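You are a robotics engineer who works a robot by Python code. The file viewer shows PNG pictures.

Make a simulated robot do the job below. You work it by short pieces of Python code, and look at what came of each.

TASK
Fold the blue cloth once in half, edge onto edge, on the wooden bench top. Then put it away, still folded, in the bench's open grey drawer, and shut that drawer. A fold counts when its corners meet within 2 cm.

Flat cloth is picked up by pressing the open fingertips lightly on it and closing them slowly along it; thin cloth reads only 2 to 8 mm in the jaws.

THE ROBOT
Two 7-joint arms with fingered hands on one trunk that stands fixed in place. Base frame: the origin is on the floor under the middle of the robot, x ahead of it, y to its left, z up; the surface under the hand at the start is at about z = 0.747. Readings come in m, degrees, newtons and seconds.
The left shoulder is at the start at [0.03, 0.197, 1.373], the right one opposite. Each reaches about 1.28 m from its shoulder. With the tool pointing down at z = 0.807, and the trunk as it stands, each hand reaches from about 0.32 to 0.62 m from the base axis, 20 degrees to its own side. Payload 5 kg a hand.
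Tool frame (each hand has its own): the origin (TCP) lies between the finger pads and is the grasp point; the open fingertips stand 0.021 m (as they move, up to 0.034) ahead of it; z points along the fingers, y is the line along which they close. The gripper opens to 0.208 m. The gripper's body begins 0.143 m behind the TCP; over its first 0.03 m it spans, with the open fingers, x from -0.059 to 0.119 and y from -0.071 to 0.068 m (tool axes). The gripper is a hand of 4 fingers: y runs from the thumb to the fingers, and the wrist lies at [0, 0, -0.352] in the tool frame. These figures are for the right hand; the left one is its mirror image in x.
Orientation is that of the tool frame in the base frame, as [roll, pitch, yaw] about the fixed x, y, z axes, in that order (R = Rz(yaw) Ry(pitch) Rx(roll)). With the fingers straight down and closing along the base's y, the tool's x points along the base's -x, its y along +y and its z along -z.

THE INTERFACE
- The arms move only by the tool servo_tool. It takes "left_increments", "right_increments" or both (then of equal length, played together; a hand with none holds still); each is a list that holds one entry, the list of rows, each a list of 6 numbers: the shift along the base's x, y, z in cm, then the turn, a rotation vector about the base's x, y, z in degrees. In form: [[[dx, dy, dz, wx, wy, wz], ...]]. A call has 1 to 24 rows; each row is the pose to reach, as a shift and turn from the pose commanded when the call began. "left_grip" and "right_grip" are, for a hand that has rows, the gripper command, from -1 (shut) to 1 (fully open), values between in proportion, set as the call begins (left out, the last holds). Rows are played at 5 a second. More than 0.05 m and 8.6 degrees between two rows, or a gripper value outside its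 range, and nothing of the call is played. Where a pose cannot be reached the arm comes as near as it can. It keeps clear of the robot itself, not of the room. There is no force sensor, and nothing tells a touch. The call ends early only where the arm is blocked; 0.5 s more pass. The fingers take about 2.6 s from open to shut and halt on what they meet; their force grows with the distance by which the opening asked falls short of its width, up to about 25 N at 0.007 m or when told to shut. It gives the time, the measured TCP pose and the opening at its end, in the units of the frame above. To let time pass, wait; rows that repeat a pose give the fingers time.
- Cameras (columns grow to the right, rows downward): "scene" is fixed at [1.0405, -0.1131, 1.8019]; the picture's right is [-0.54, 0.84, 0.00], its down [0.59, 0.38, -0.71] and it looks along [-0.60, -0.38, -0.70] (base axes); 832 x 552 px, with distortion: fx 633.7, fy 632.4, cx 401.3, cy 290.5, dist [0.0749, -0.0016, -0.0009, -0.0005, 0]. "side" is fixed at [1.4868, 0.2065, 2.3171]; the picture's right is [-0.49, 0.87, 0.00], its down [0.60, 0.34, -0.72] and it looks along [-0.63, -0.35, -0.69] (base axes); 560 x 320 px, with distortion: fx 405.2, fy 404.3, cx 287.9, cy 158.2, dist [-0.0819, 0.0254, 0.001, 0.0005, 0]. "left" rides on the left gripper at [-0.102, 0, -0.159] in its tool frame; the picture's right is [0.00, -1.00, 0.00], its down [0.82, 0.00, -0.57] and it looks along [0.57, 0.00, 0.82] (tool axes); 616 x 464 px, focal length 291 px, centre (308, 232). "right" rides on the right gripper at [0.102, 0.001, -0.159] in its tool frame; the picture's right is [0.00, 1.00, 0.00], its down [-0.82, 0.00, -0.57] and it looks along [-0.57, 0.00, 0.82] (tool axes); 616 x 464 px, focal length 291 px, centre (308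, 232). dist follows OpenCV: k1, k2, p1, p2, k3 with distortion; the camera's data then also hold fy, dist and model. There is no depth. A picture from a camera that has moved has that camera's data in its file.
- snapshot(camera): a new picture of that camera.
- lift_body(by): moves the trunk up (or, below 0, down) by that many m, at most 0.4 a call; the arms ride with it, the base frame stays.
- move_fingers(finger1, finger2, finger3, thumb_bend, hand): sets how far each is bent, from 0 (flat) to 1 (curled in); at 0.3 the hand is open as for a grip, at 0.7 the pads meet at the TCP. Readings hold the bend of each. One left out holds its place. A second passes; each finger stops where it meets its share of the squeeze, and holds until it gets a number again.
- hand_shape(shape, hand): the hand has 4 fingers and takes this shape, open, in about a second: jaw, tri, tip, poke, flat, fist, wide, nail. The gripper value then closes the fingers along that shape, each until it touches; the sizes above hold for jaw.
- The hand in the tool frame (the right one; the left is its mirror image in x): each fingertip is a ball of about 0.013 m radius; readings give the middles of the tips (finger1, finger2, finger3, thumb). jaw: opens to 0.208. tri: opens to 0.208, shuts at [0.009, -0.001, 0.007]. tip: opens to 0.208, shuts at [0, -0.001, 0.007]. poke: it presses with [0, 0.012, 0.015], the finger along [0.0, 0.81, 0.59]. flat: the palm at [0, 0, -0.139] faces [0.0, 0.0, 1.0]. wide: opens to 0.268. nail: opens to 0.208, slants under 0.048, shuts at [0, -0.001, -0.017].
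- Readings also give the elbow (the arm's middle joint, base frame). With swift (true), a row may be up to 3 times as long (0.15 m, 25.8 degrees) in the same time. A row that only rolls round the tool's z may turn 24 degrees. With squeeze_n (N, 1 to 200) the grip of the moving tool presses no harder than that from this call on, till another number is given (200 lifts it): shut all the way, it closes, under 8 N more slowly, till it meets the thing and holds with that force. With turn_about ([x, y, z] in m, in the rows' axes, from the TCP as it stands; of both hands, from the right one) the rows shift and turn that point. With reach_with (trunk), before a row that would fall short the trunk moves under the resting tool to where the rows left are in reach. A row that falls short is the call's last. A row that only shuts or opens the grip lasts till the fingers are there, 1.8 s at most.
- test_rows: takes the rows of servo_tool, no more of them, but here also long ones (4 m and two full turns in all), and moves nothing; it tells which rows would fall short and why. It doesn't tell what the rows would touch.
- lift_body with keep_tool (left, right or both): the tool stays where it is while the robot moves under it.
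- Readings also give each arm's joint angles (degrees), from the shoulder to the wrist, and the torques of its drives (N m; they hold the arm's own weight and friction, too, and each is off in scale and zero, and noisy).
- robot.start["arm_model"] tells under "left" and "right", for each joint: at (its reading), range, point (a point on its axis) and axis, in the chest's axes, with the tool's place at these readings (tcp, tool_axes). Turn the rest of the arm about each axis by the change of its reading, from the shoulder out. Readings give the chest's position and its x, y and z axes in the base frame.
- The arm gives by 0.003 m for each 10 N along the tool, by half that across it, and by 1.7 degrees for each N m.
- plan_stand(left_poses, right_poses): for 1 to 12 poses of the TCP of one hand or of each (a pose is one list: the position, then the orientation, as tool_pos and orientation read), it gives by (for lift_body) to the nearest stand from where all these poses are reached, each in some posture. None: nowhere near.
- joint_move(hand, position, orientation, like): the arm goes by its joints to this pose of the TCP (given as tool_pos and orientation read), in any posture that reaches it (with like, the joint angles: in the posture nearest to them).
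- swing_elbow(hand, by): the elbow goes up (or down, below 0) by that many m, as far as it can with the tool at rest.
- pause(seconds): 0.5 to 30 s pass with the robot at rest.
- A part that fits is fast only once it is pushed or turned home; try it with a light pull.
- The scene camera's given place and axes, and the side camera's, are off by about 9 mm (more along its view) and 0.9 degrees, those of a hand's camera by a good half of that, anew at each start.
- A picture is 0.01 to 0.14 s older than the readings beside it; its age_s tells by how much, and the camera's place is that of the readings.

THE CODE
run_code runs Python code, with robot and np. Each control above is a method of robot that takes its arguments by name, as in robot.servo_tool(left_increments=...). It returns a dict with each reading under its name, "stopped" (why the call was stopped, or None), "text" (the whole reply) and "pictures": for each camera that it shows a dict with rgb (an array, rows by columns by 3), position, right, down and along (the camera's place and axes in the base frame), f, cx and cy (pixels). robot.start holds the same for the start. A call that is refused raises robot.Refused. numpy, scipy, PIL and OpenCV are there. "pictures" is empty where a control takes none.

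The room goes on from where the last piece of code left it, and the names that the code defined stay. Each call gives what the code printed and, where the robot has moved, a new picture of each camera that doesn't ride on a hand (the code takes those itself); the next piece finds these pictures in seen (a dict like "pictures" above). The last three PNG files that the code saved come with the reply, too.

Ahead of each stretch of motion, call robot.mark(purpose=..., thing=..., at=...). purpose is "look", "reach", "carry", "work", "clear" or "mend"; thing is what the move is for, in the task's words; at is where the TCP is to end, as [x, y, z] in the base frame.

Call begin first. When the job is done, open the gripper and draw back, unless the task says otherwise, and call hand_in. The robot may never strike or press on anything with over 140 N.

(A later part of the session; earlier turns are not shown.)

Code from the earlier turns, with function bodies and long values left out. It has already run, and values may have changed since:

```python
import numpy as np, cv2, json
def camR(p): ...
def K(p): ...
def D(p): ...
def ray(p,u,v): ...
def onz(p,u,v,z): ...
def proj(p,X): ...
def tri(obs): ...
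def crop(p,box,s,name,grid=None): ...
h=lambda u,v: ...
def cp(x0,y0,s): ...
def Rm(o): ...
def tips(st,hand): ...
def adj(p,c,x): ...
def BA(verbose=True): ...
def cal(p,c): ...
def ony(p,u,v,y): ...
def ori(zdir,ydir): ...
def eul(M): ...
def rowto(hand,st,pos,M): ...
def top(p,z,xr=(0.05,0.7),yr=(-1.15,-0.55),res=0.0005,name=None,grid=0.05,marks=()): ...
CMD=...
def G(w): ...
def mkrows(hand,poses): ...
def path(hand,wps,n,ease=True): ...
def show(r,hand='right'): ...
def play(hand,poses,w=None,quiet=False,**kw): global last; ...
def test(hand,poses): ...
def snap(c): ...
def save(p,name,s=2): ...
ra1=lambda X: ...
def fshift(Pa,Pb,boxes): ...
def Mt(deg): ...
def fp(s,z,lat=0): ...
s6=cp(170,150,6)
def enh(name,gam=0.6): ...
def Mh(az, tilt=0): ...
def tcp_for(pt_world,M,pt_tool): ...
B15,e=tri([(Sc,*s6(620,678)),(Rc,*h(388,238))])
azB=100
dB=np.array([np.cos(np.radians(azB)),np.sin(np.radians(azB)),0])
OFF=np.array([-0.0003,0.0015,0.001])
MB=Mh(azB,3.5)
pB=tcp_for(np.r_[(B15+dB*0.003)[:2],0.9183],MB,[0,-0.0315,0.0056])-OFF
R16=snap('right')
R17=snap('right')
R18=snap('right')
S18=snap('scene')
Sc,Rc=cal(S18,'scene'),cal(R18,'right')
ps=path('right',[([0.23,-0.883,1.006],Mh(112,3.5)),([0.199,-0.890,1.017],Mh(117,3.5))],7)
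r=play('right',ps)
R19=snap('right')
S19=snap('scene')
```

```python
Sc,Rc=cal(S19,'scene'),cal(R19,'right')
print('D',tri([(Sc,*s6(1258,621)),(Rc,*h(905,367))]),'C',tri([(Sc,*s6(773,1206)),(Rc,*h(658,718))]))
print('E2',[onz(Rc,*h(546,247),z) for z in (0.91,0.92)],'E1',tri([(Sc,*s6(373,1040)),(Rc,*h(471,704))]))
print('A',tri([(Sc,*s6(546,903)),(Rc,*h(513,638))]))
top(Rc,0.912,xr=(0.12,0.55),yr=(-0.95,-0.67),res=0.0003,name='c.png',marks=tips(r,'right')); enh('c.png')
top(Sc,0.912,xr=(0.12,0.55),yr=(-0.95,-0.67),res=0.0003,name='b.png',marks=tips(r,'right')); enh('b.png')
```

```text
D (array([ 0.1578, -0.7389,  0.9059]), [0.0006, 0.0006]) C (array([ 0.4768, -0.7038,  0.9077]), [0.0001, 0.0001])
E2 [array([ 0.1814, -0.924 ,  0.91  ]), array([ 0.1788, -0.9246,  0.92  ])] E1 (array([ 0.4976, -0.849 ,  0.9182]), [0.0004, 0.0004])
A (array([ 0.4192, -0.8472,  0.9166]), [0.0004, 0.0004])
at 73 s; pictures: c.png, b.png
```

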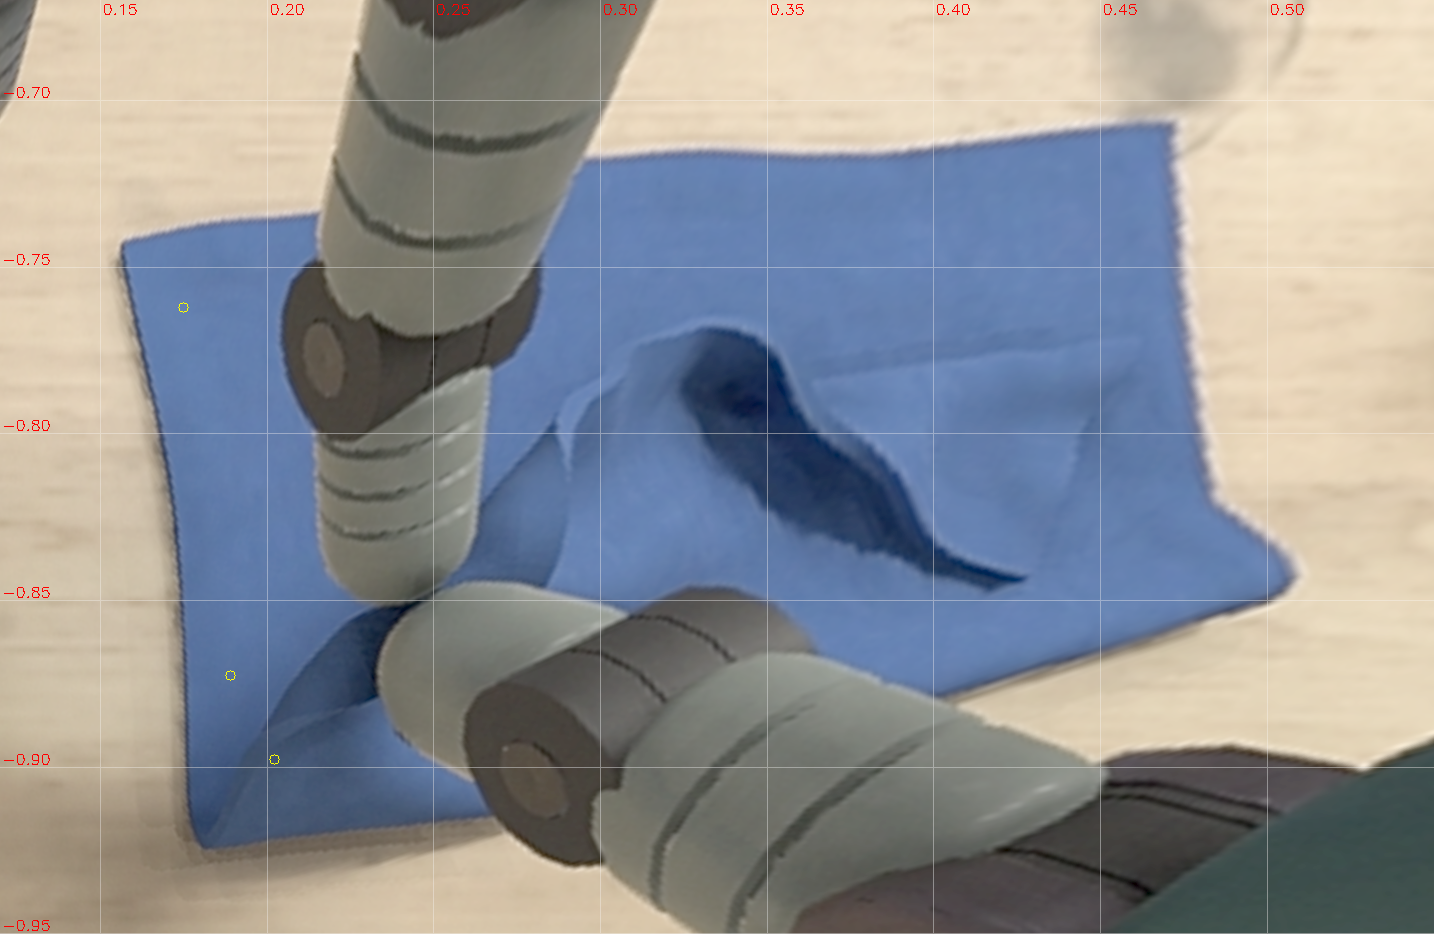

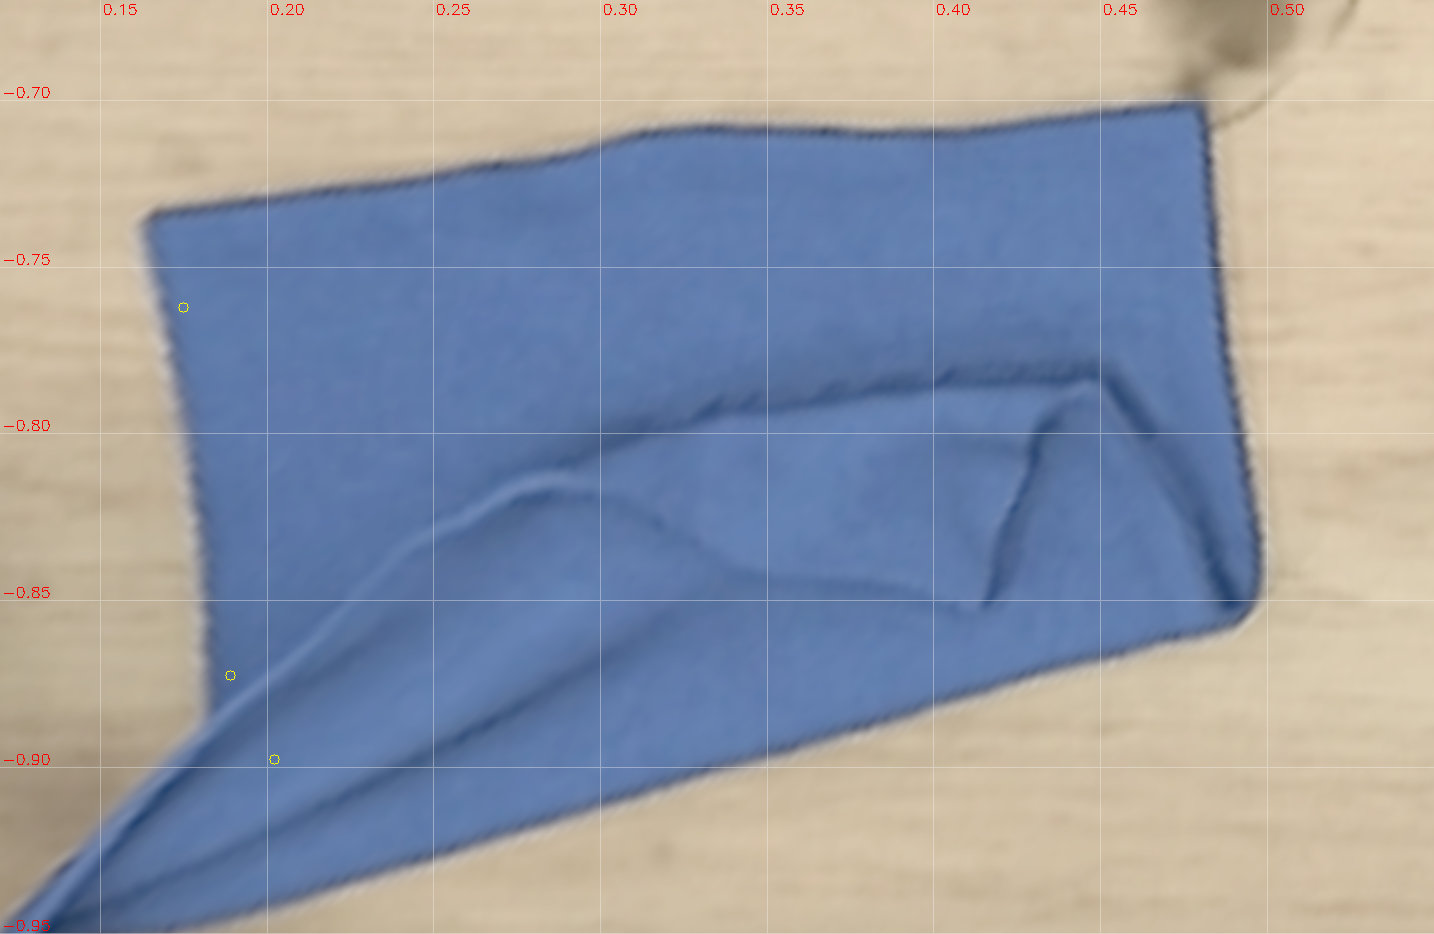

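```python
ps=path('right',[([0.185,-0.778,0.937],Mh(114,3.5))],10)
r=play('right',ps)
R20=snap('right'); save(R20,'a.png');enh('a.png',0.7); S20=snap('scene'); crop(S20,(170,150,420,380),6,'b.png'); enh('b.png',0.7)
top(cal(R20,'right'),0.911,xr=(0.12,0.55),yr=(-0.95,-0.67),res=0.0003,name='c.png',marks=tips(r,'right')); enh('c.png')
```

```text
t 75.0 stopped None pos [0.1846, -0.7761, 0.9394] cmd [ 0.185 -0.778  0.937] ori [176.6, 0.2, -155.9] w 0.0
  tips [[0.0375, 0.125, 0.006], [0.0008, 0.0182, 0.0092], [-0.0369, 0.1232, 0.0057], [0.0004, -0.0104, 0.0076]] bend [0.25, 0.68, 0.26, 0.7] tipz [0.9407 0.9313 0.9411 0.9312]
  q [98.3, 30.3, 30.3, 106.5, -37.0, 35.6, -159.2] tau [-1.45, -46.15, 8.83, -9.61, 0.31, 0.9, 0.02] elbow [0.0101, -0.5863, 1.6504] chest [0.0018, -0.0038, 1.3706]
at 75 s; pictures: scene, side, a.png, b.png, c.png
```

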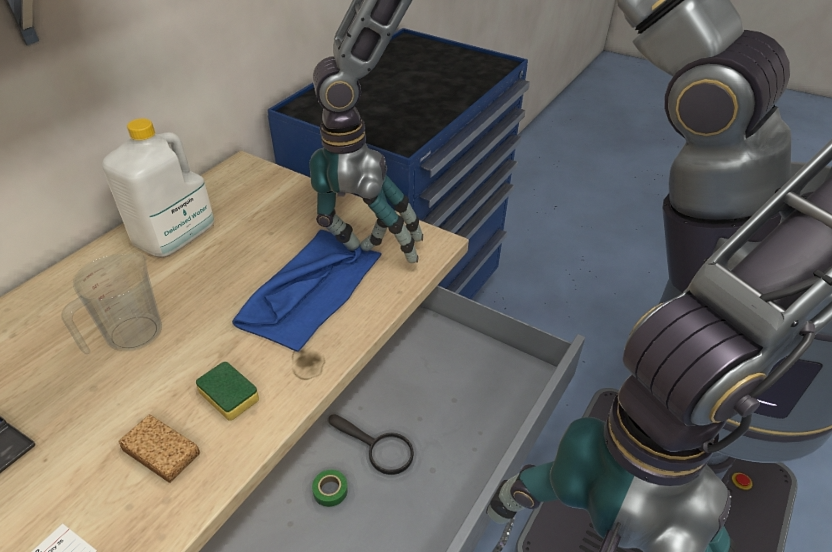

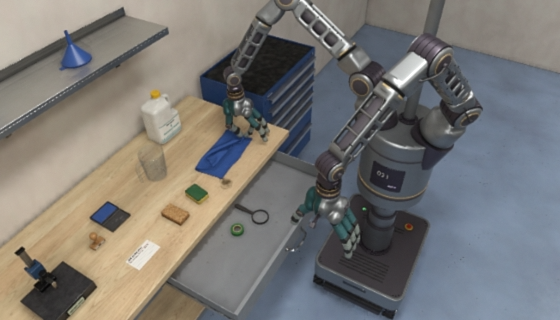

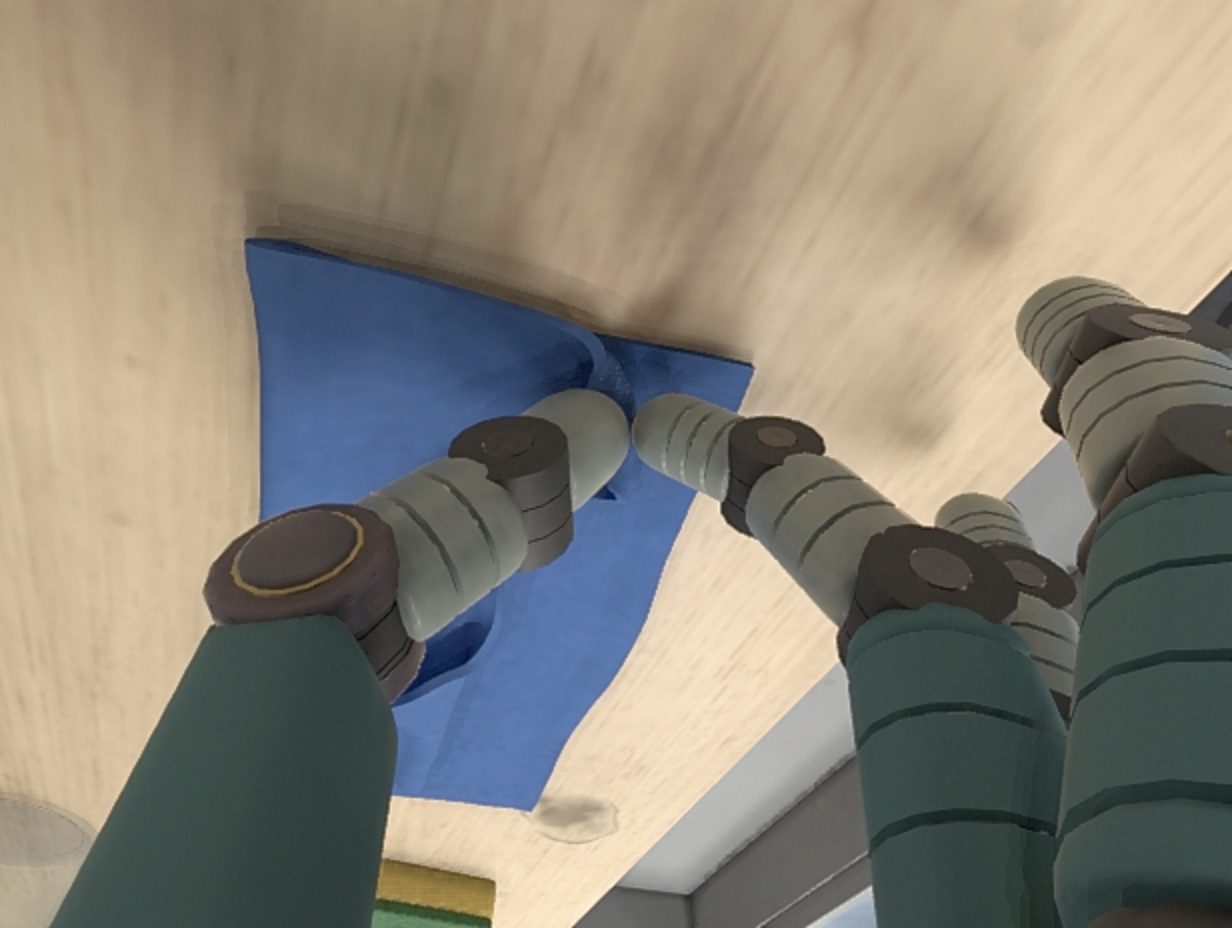

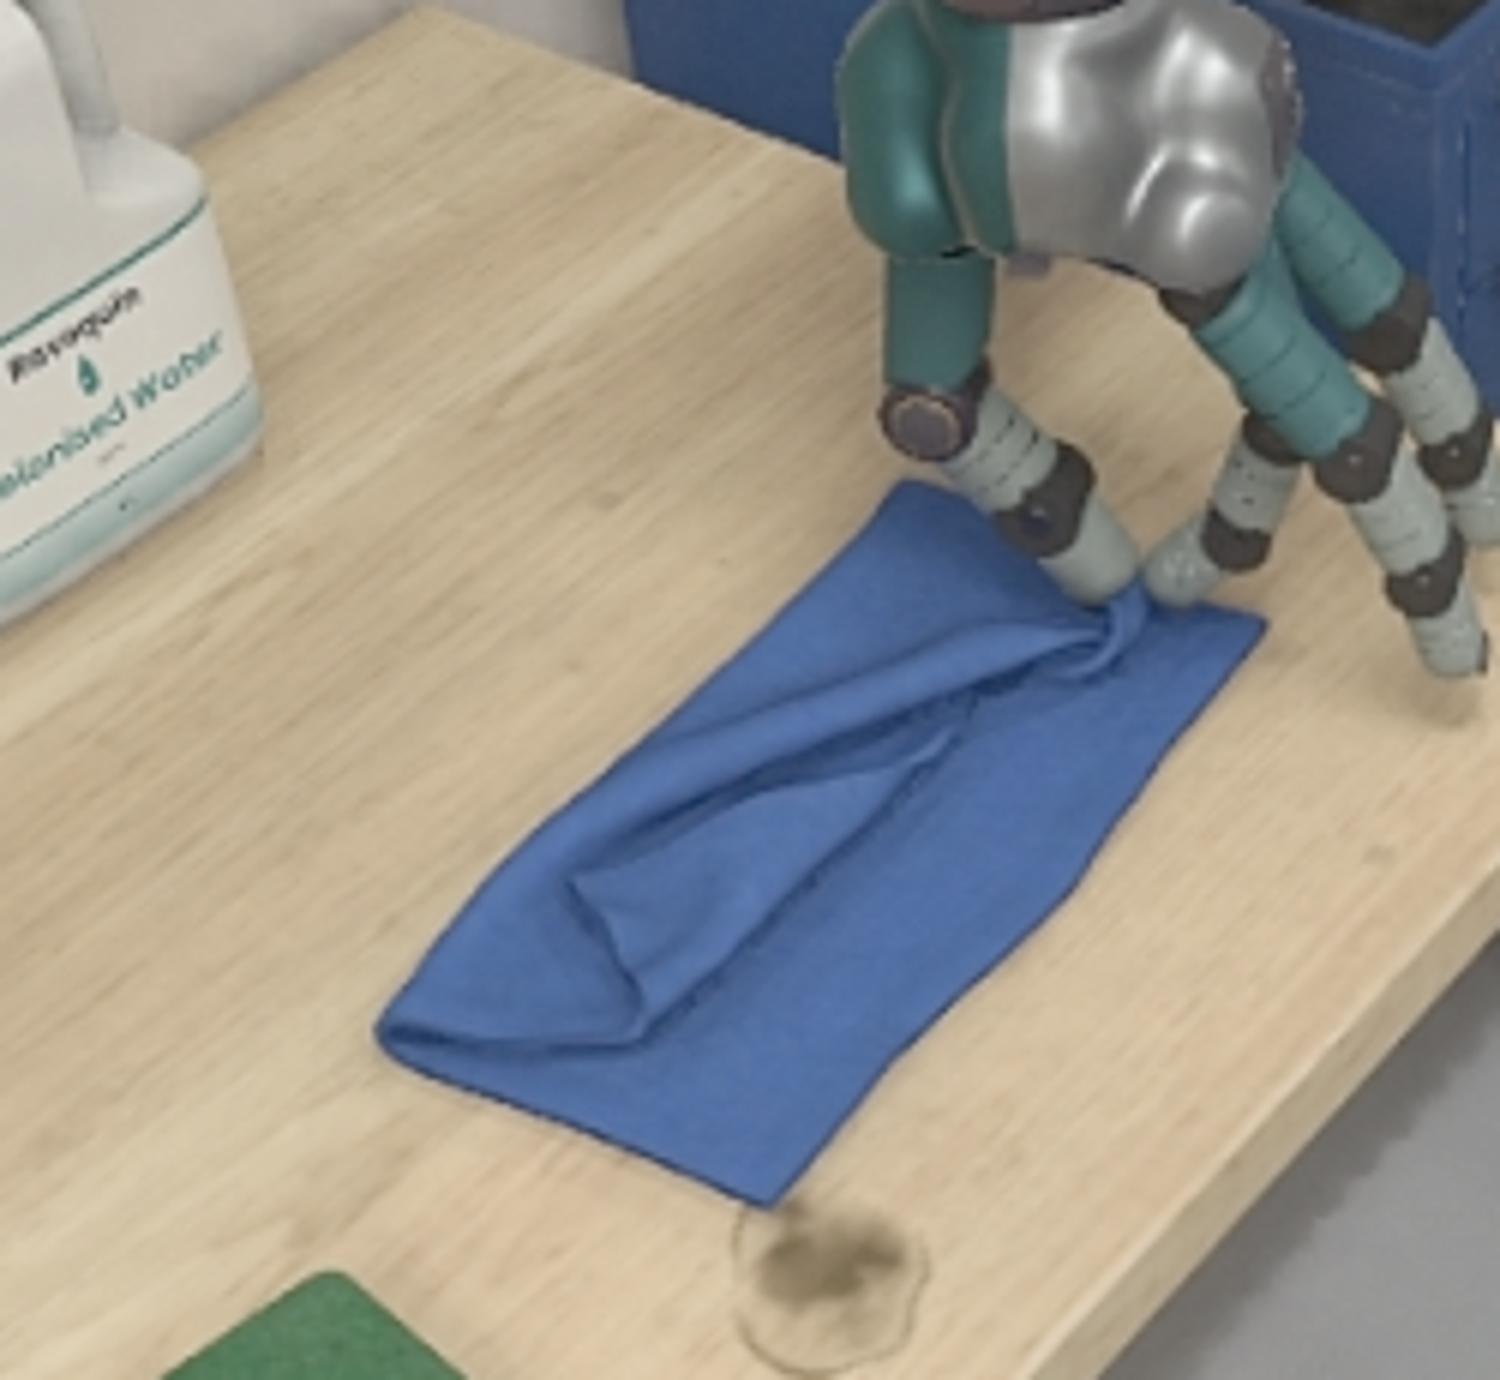

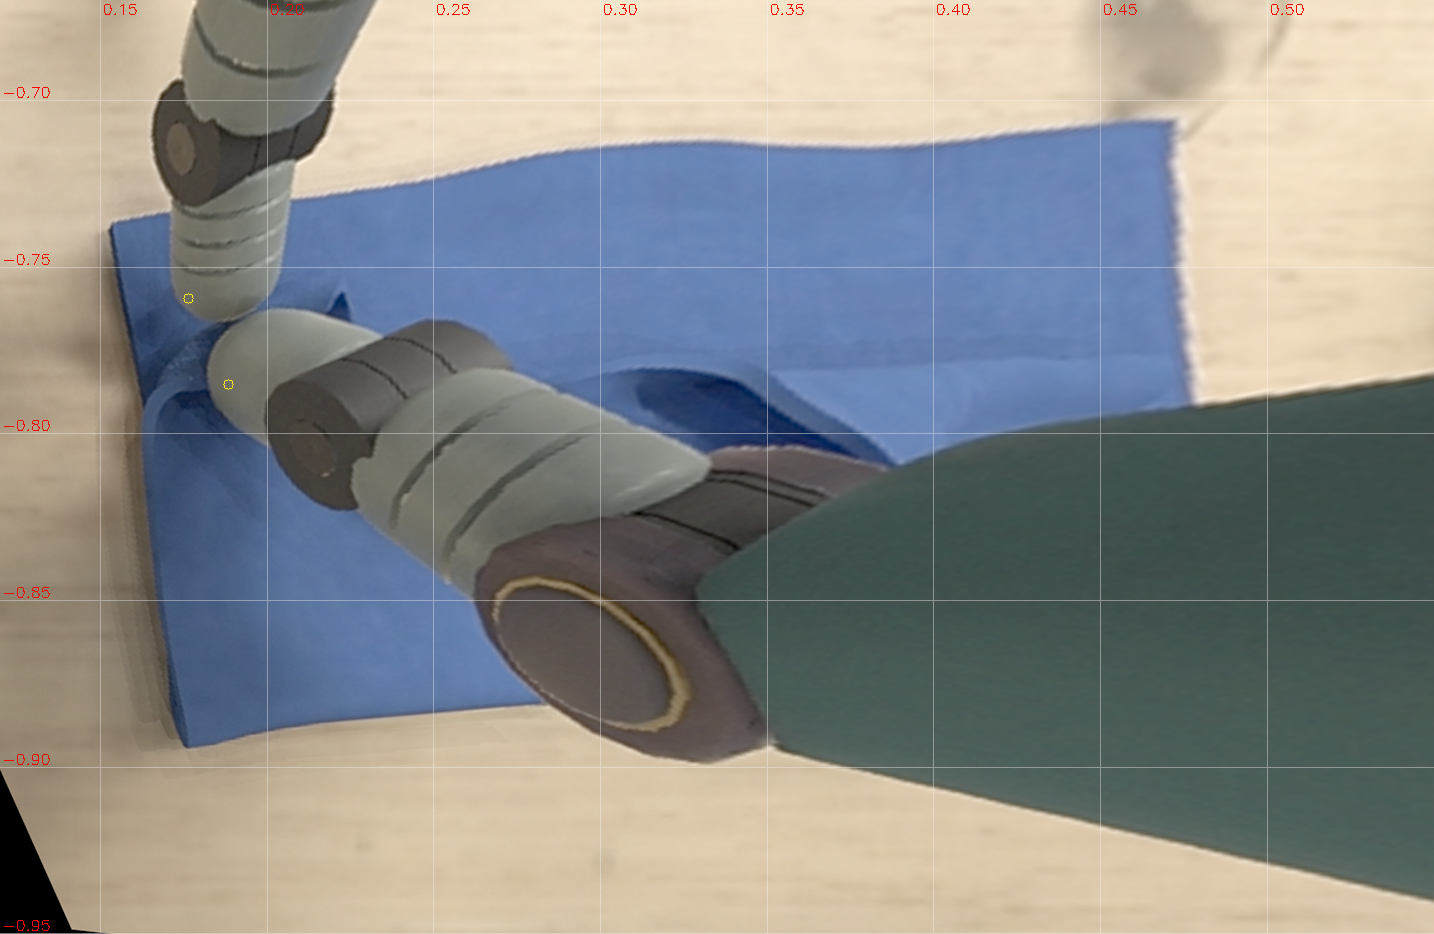

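```python
robot.mark(purpose='clear',thing='blue cloth',at=[0.32,-0.80,1.01])
p0,M0=CMD['right']
ps=[(p0+[-0.001,0.002,0.0],M0),(p0+[-0.002,0.003,0.004],M0),(p0+[-0.003,0.004,0.016],M0),(p0+[0,0.002,0.036],Mh(113,3.5))]
CM=CMD['right']; CMD['right']=list(ps[-1]); ps+=path('right',[([0.24,-0.785,1.005],Mh(104,3.5)),([0.32,-0.80,1.015],Mh(95,3.5))],8); CMD['right']=CM
r=play('right',ps,w=0.06)
R21=snap('right'); save(R21,'a.png');enh('a.png',0.7); S21=snap('scene'); crop(S21,(200,180,420,380),7,'b.png'); enh('b.png',0.7)
top(cal(R21,'right'),0.912,xr=(0.2,0.55),yr=(-0.95,-0.67),res=0.0003,name='c.png'); enh('c.png')
```

```text
t 77.8 stopped None pos [0.3205, -0.7978, 1.0163] cmd [ 0.32  -0.8    1.015] ori [176.3, -0.4, -174.9] w 0.0599
  tips [[0.0369, 0.1612, -0.0164], [-0.0002, 0.0432, 0.0078], [-0.0368, 0.1637, -0.02], [-0.0003, -0.0447, 0.0056]] bend [0.0, 0.59, 0.0, 0.58] tipz [1.0433 1.0113 1.0466 1.0078]
  q [84.7, 29.0, 29.0, 95.4, -30.5, 48.0, -137.2] tau [-4.66, -49.75, 10.42, -12.47, 0.27, 0.83, -0.03] elbow [0.077, -0.5784, 1.6578] chest [0.0046, -0.0039, 1.3708]
at 78 s; pictures: scene, side, a.png, b.png, c.png
```

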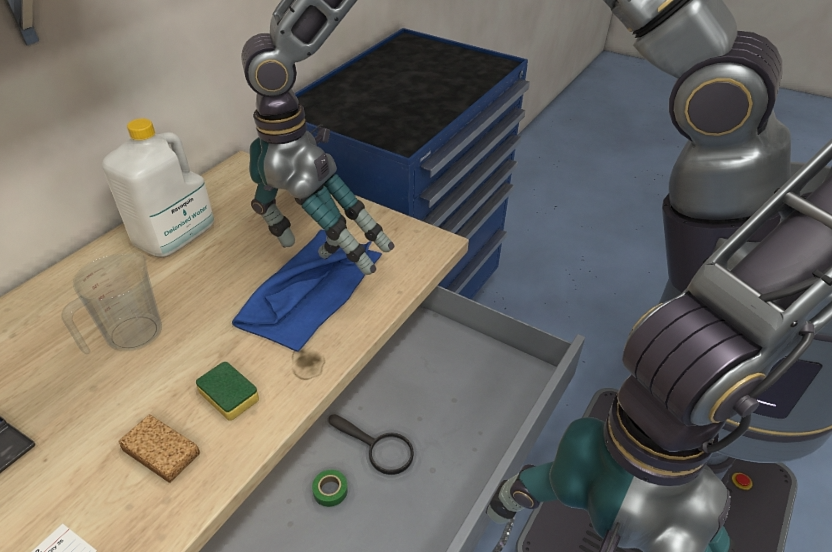

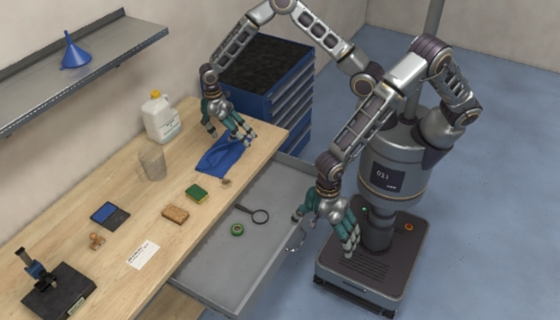

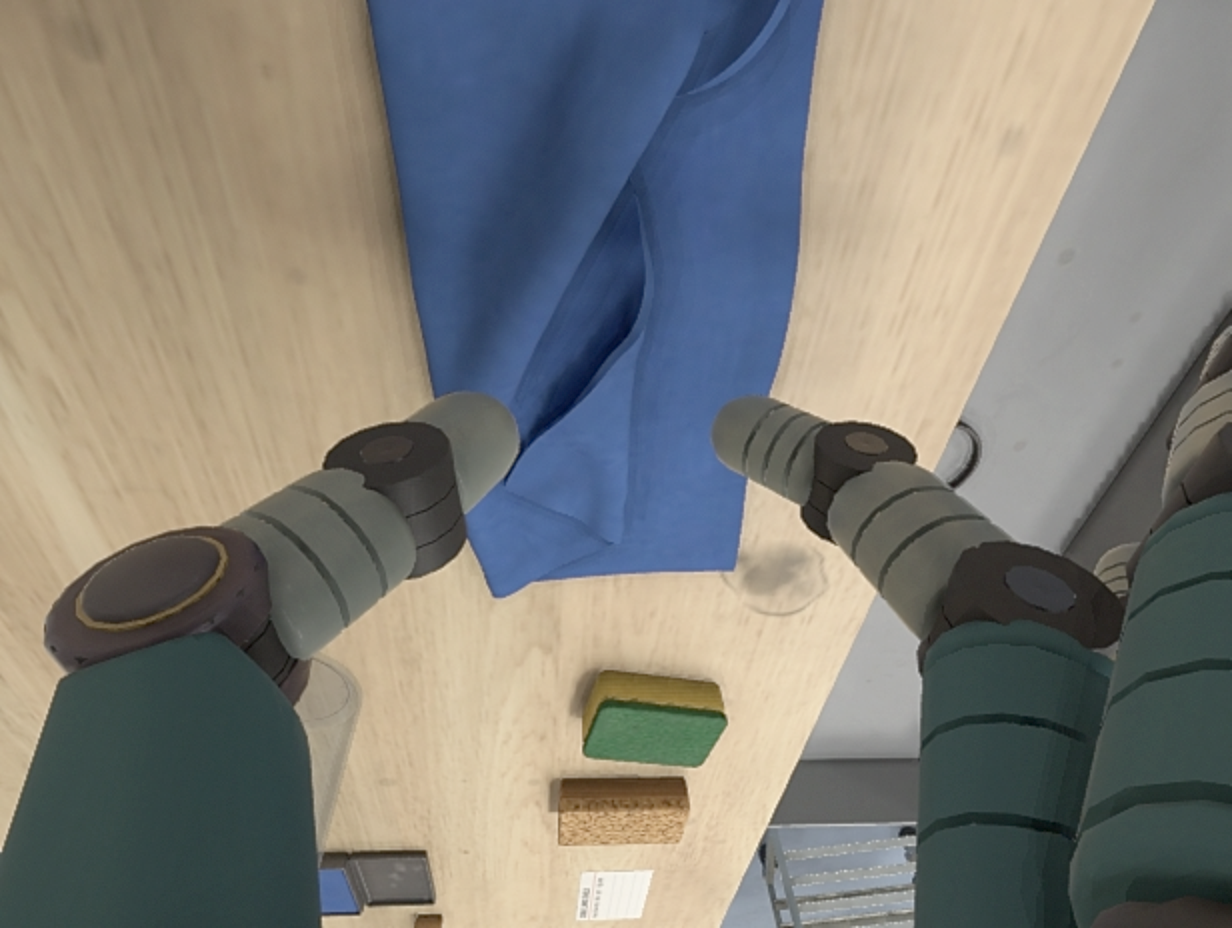

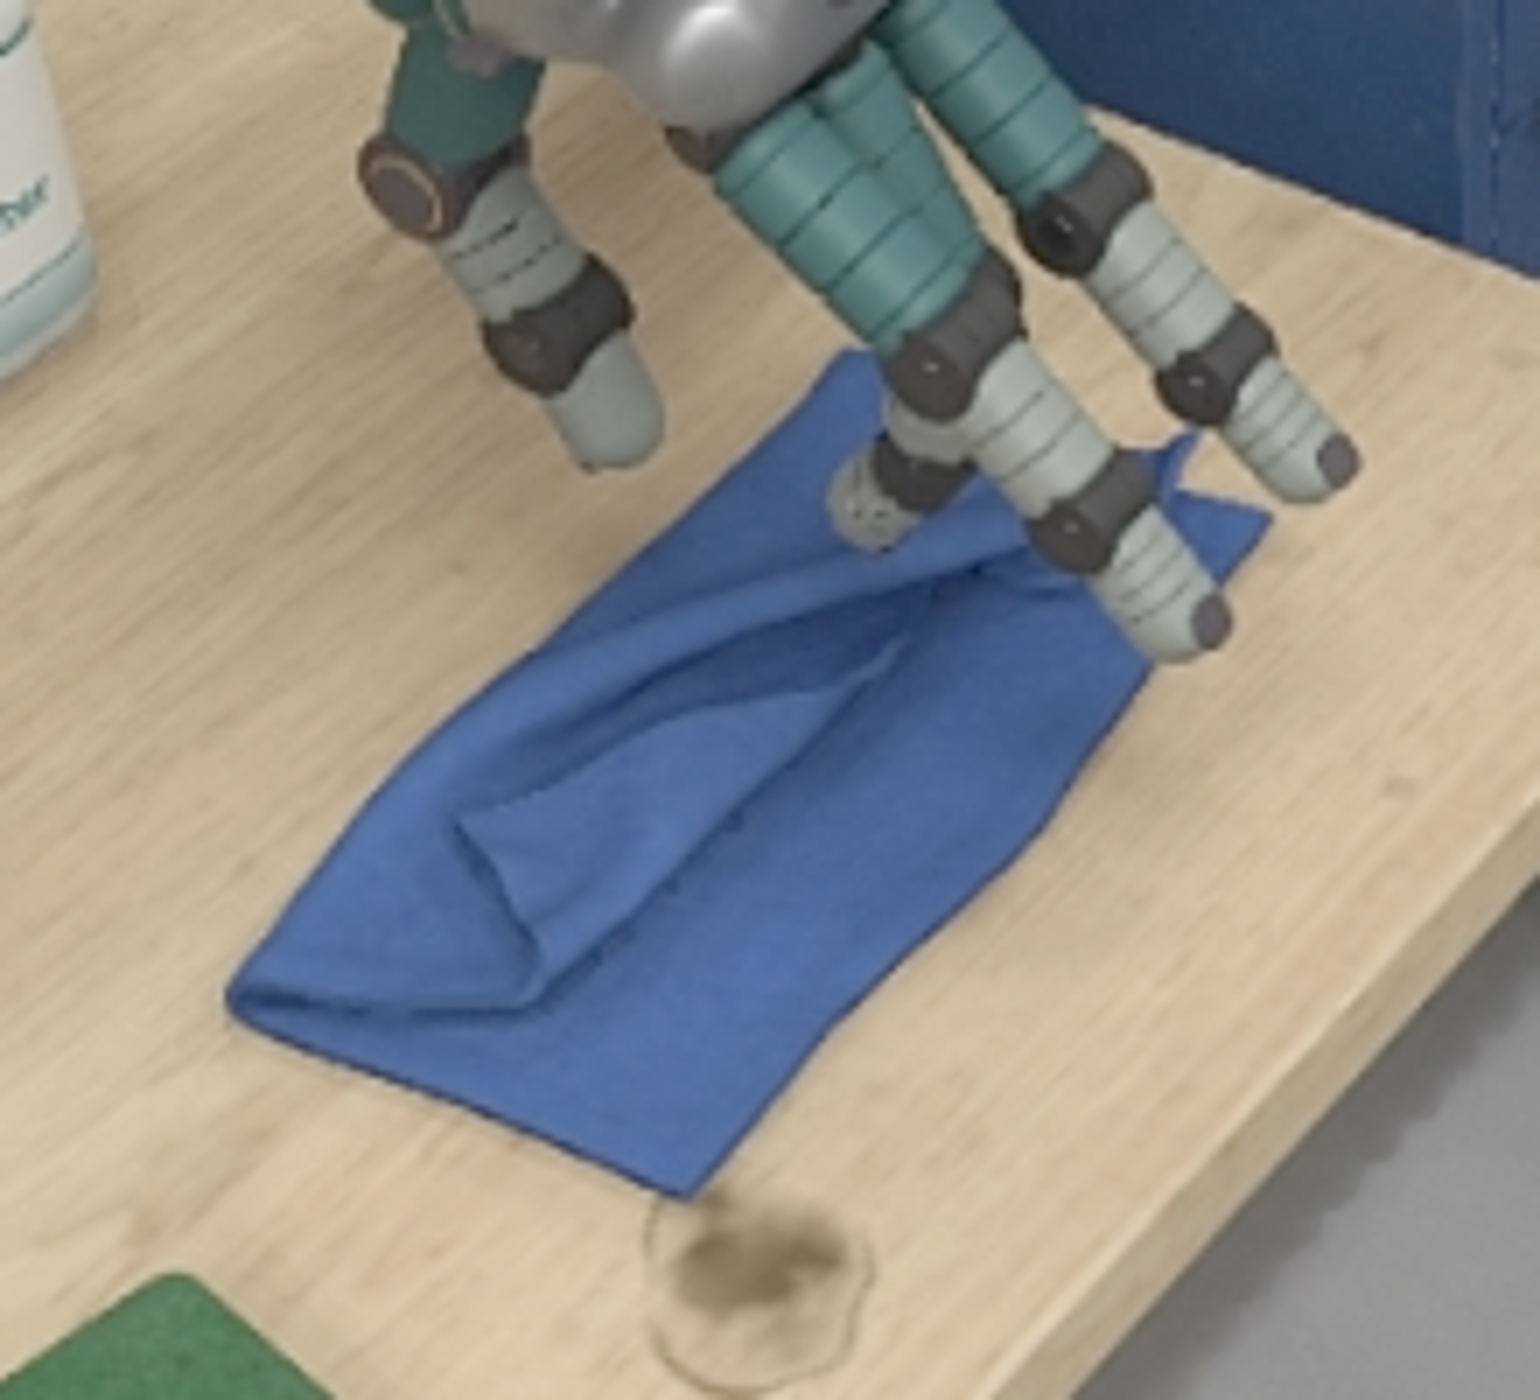

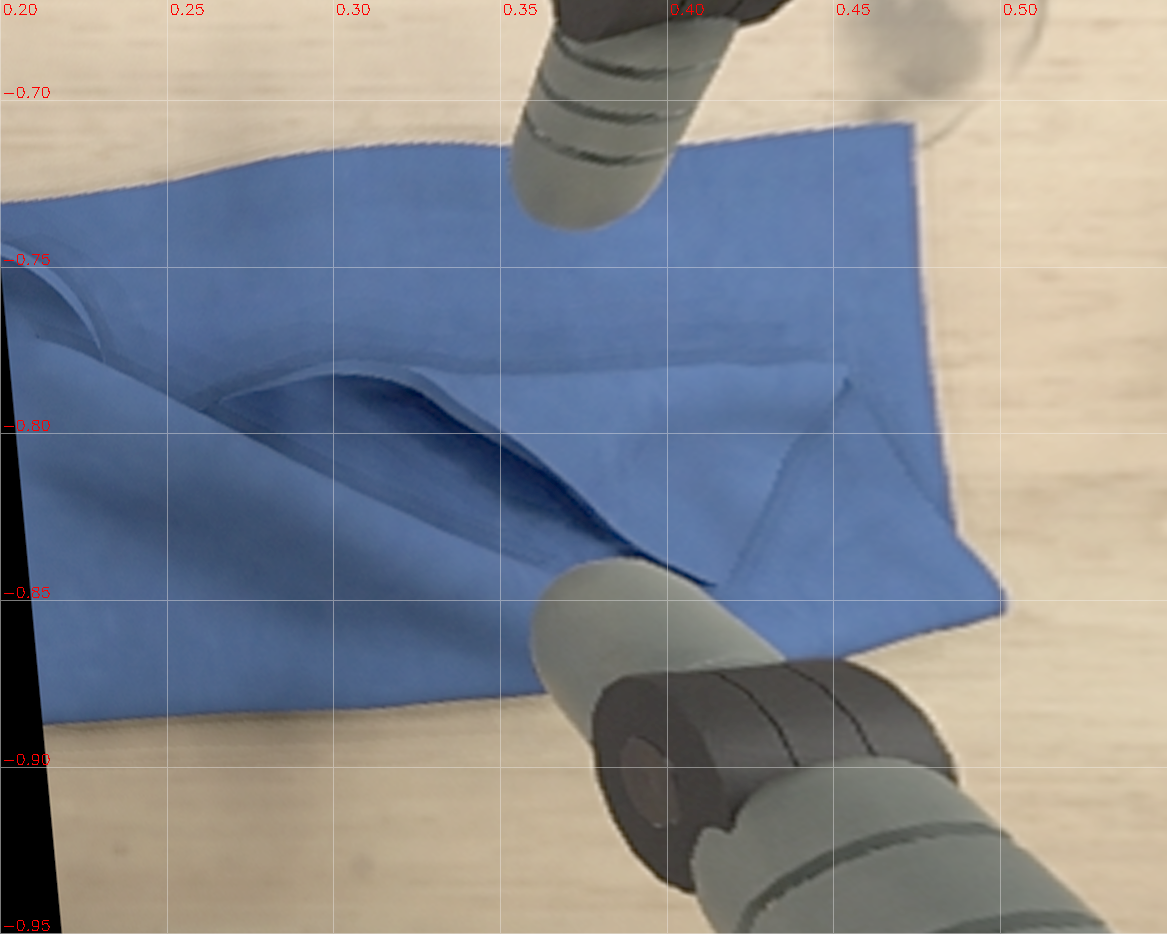

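```python
crop(R21,(230,70,380,310),6,'a.png'); enh('a.png',0.55)
Sc,Rc=cal(S21,'scene'),cal(R21,'right'); s7=cp(200,180,7)
def curve3d(pa,ptsa,pb,polyb):
    polyb=np.array(polyb,float); t=np.linspace(0,len(polyb)-1,300)
    dense=np.c_[np.interp(t,range(len(polyb)),polyb[:,0]),np.interp(t,range(len(polyb)),polyb[:,1])]
    out=[]
    for uv in ptsa:
        Xs=np.array([onz(pa,*uv,z) for z in np.arange(0.90,0.97,0.0005)]); pr=proj(pb,Xs)
        dd=np.linalg.norm(pr[:,None]-dense[None],axis=2).min(1); i=dd.argmin(); out.append(np.r_[Xs[i],dd[i]])
    return np.array(out)
print('A',tri([(Sc,*s7(452,818)),(Rc,*h(507,484))]),'roll end',tri([(Sc,*s7(537,985)),(Rc,*h(620,543))]))
print(curve3d(Sc,[s7(*p) for p in [(470,812),(520,795),(600,755),(680,712),(760,695),(830,690),(880,665),(905,635)]],Rc,[h(*p) for p in [(507,484),(524,452),(562,412),(603,372),(640,335),(650,280),(638,200)]]))
print(curve3d(Sc,[s7(*p) for p in [(470,845),(500,885),(530,935)]],Rc,[h(*p) for p in [(507,484),(535,500),(575,517),(620,543)]]))
print('E1',tri([(Sc,*s7(224,1000)),(Rc,*h(497,596))]),'C',tri([(Sc,*s7(688,1200)),(Rc,*h(737,570))]))
```

```text
A (array([ 0.4093, -0.8445,  0.9195]), [0.0016, 0.0016]) roll end (array([ 0.4472, -0.7808,  0.9199]), [0.0007, 0.0007])
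[[ 0.4059 -0.8426  0.921   0.1819]
 [ 0.3921 -0.8362  0.92    0.1381]
 [ 0.3707 -0.8236  0.9255  0.349 ]
 [ 0.3494 -0.8106  0.9325  0.3646]
 [ 0.3314 -0.7955  0.933   0.3644]
 [ 0.3146 -0.7836  0.928   0.2519]
 [ 0.2932 -0.7823  0.9225  0.2156]
 [ 0.2755 -0.787   0.919   0.0415]]
[[ 0.4145 -0.8355  0.9185  0.1321]
 [ 0.4235 -0.8159  0.9205  0.0773]
 [ 0.4354 -0.7941  0.9225  0.1469]]
E1 (array([ 0.4959, -0.8515,  0.9166]), [0.0005, 0.0005]) C (array([ 0.478 , -0.7033,  0.9078]), [0.0008, 0.0008])
at 78 s; pictures: a.png
```

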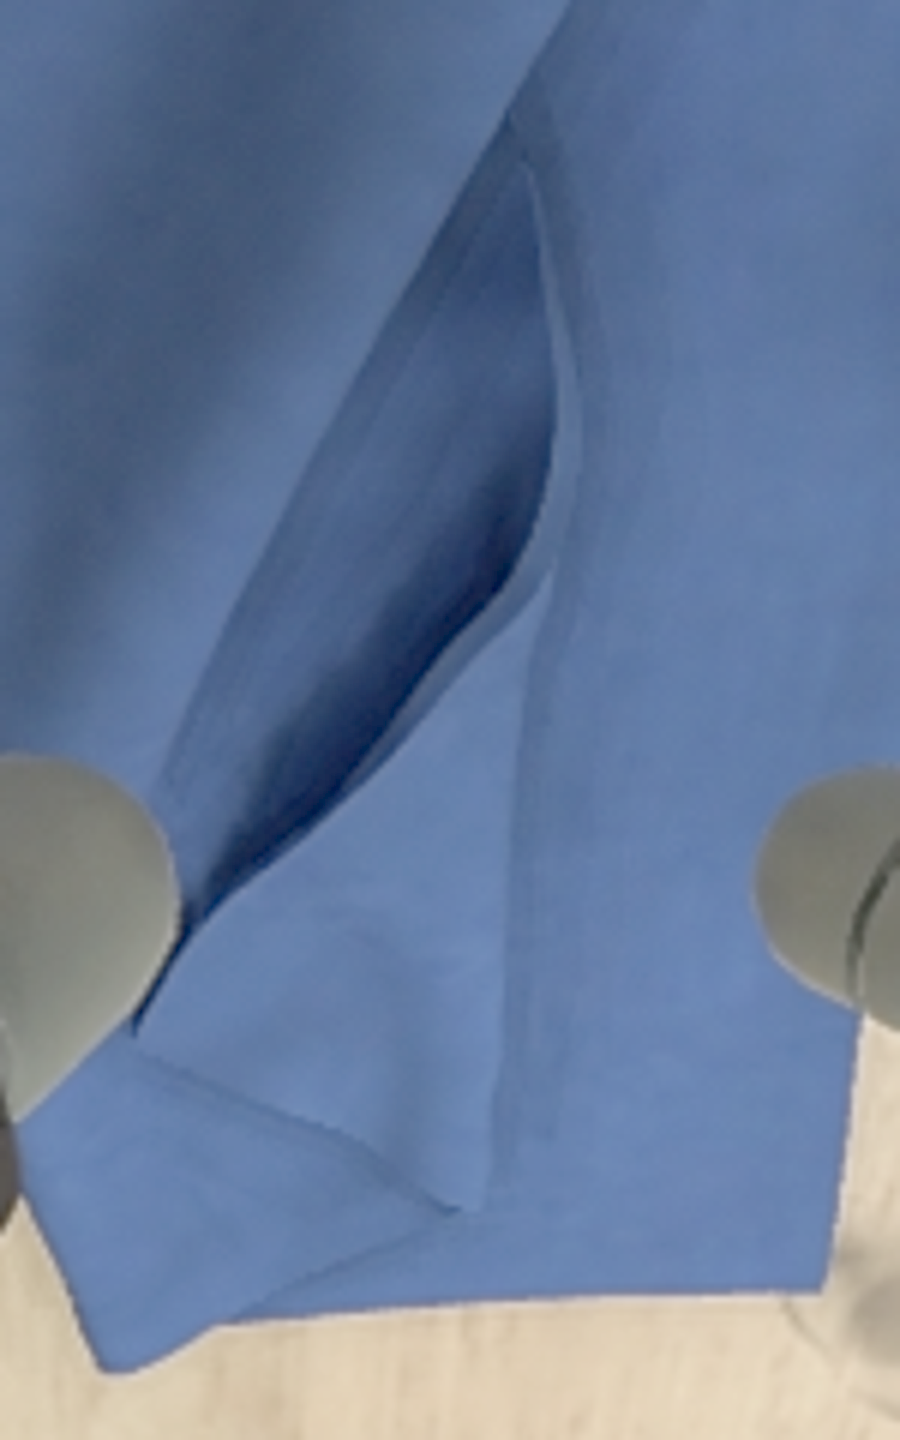

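```python
az=52; d=np.array([np.cos(np.radians(az)),np.sin(np.radians(az)),0]); M=Mh(az,1.2)
OFF=np.array([0.0,0.002,0.0015])
th0=np.array([0.3435,-0.8305,0.9252])
p=tcp_for(th0,M,[0,-0.0445,0.0056])-OFF
robot.mark(purpose='mend',thing='blue cloth (curled corner)',at=list(map(float,p+d*0.028)))
ps=path('right',[(p+[-0.008,-0.004,0.04],Mh(60,1.2)),(p+[0,0,0.008],M)],10)+[(p+d*0.001+[0,0,0.002],M)]+[(p+d*s,M) for s in (0.005,0.012,0.02,0.026)]
r=play('right',ps)
R22=snap('right'); save(R22,'a.png');enh('a.png',0.6); S22=snap('scene'); crop(S22,(200,180,420,380),7,'b.png'); enh('b.png',0.7); print(tips(r,'right'))
```

```text
t 81.0 stopped None pos [0.3866, -0.7753, 0.9333] cmd [ 0.3868 -0.777   0.9302] ori [179.1, -0.1, 142.2] w 0.0607
  tips [[0.0369, 0.1612, -0.0164], [-0.0002, 0.0432, 0.0078], [-0.0368, 0.1637, -0.02], [-0.0001, -0.0464, 0.0064]] bend [0.0, 0.58, 0.0, 0.58] tipz [0.9523 0.9262 0.9558 0.9262]
  q [69.4, 34.8, 15.0, 95.8, -31.0, 36.9, -87.6] tau [-6.86, -49.32, 8.7, -10.52, 0.5, 0.31, 0.0] elbow [0.1485, -0.5908, 1.6202] chest [0.0048, -0.0035, 1.3708]
[[ 0.4561 -0.6256  0.9523]
 [ 0.4133 -0.7412  0.9262]
 [ 0.5158 -0.6688  0.9558]
 [ 0.3583 -0.8119  0.9262]]
at 81 s; pictures: scene, side, a.png, b.png
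```

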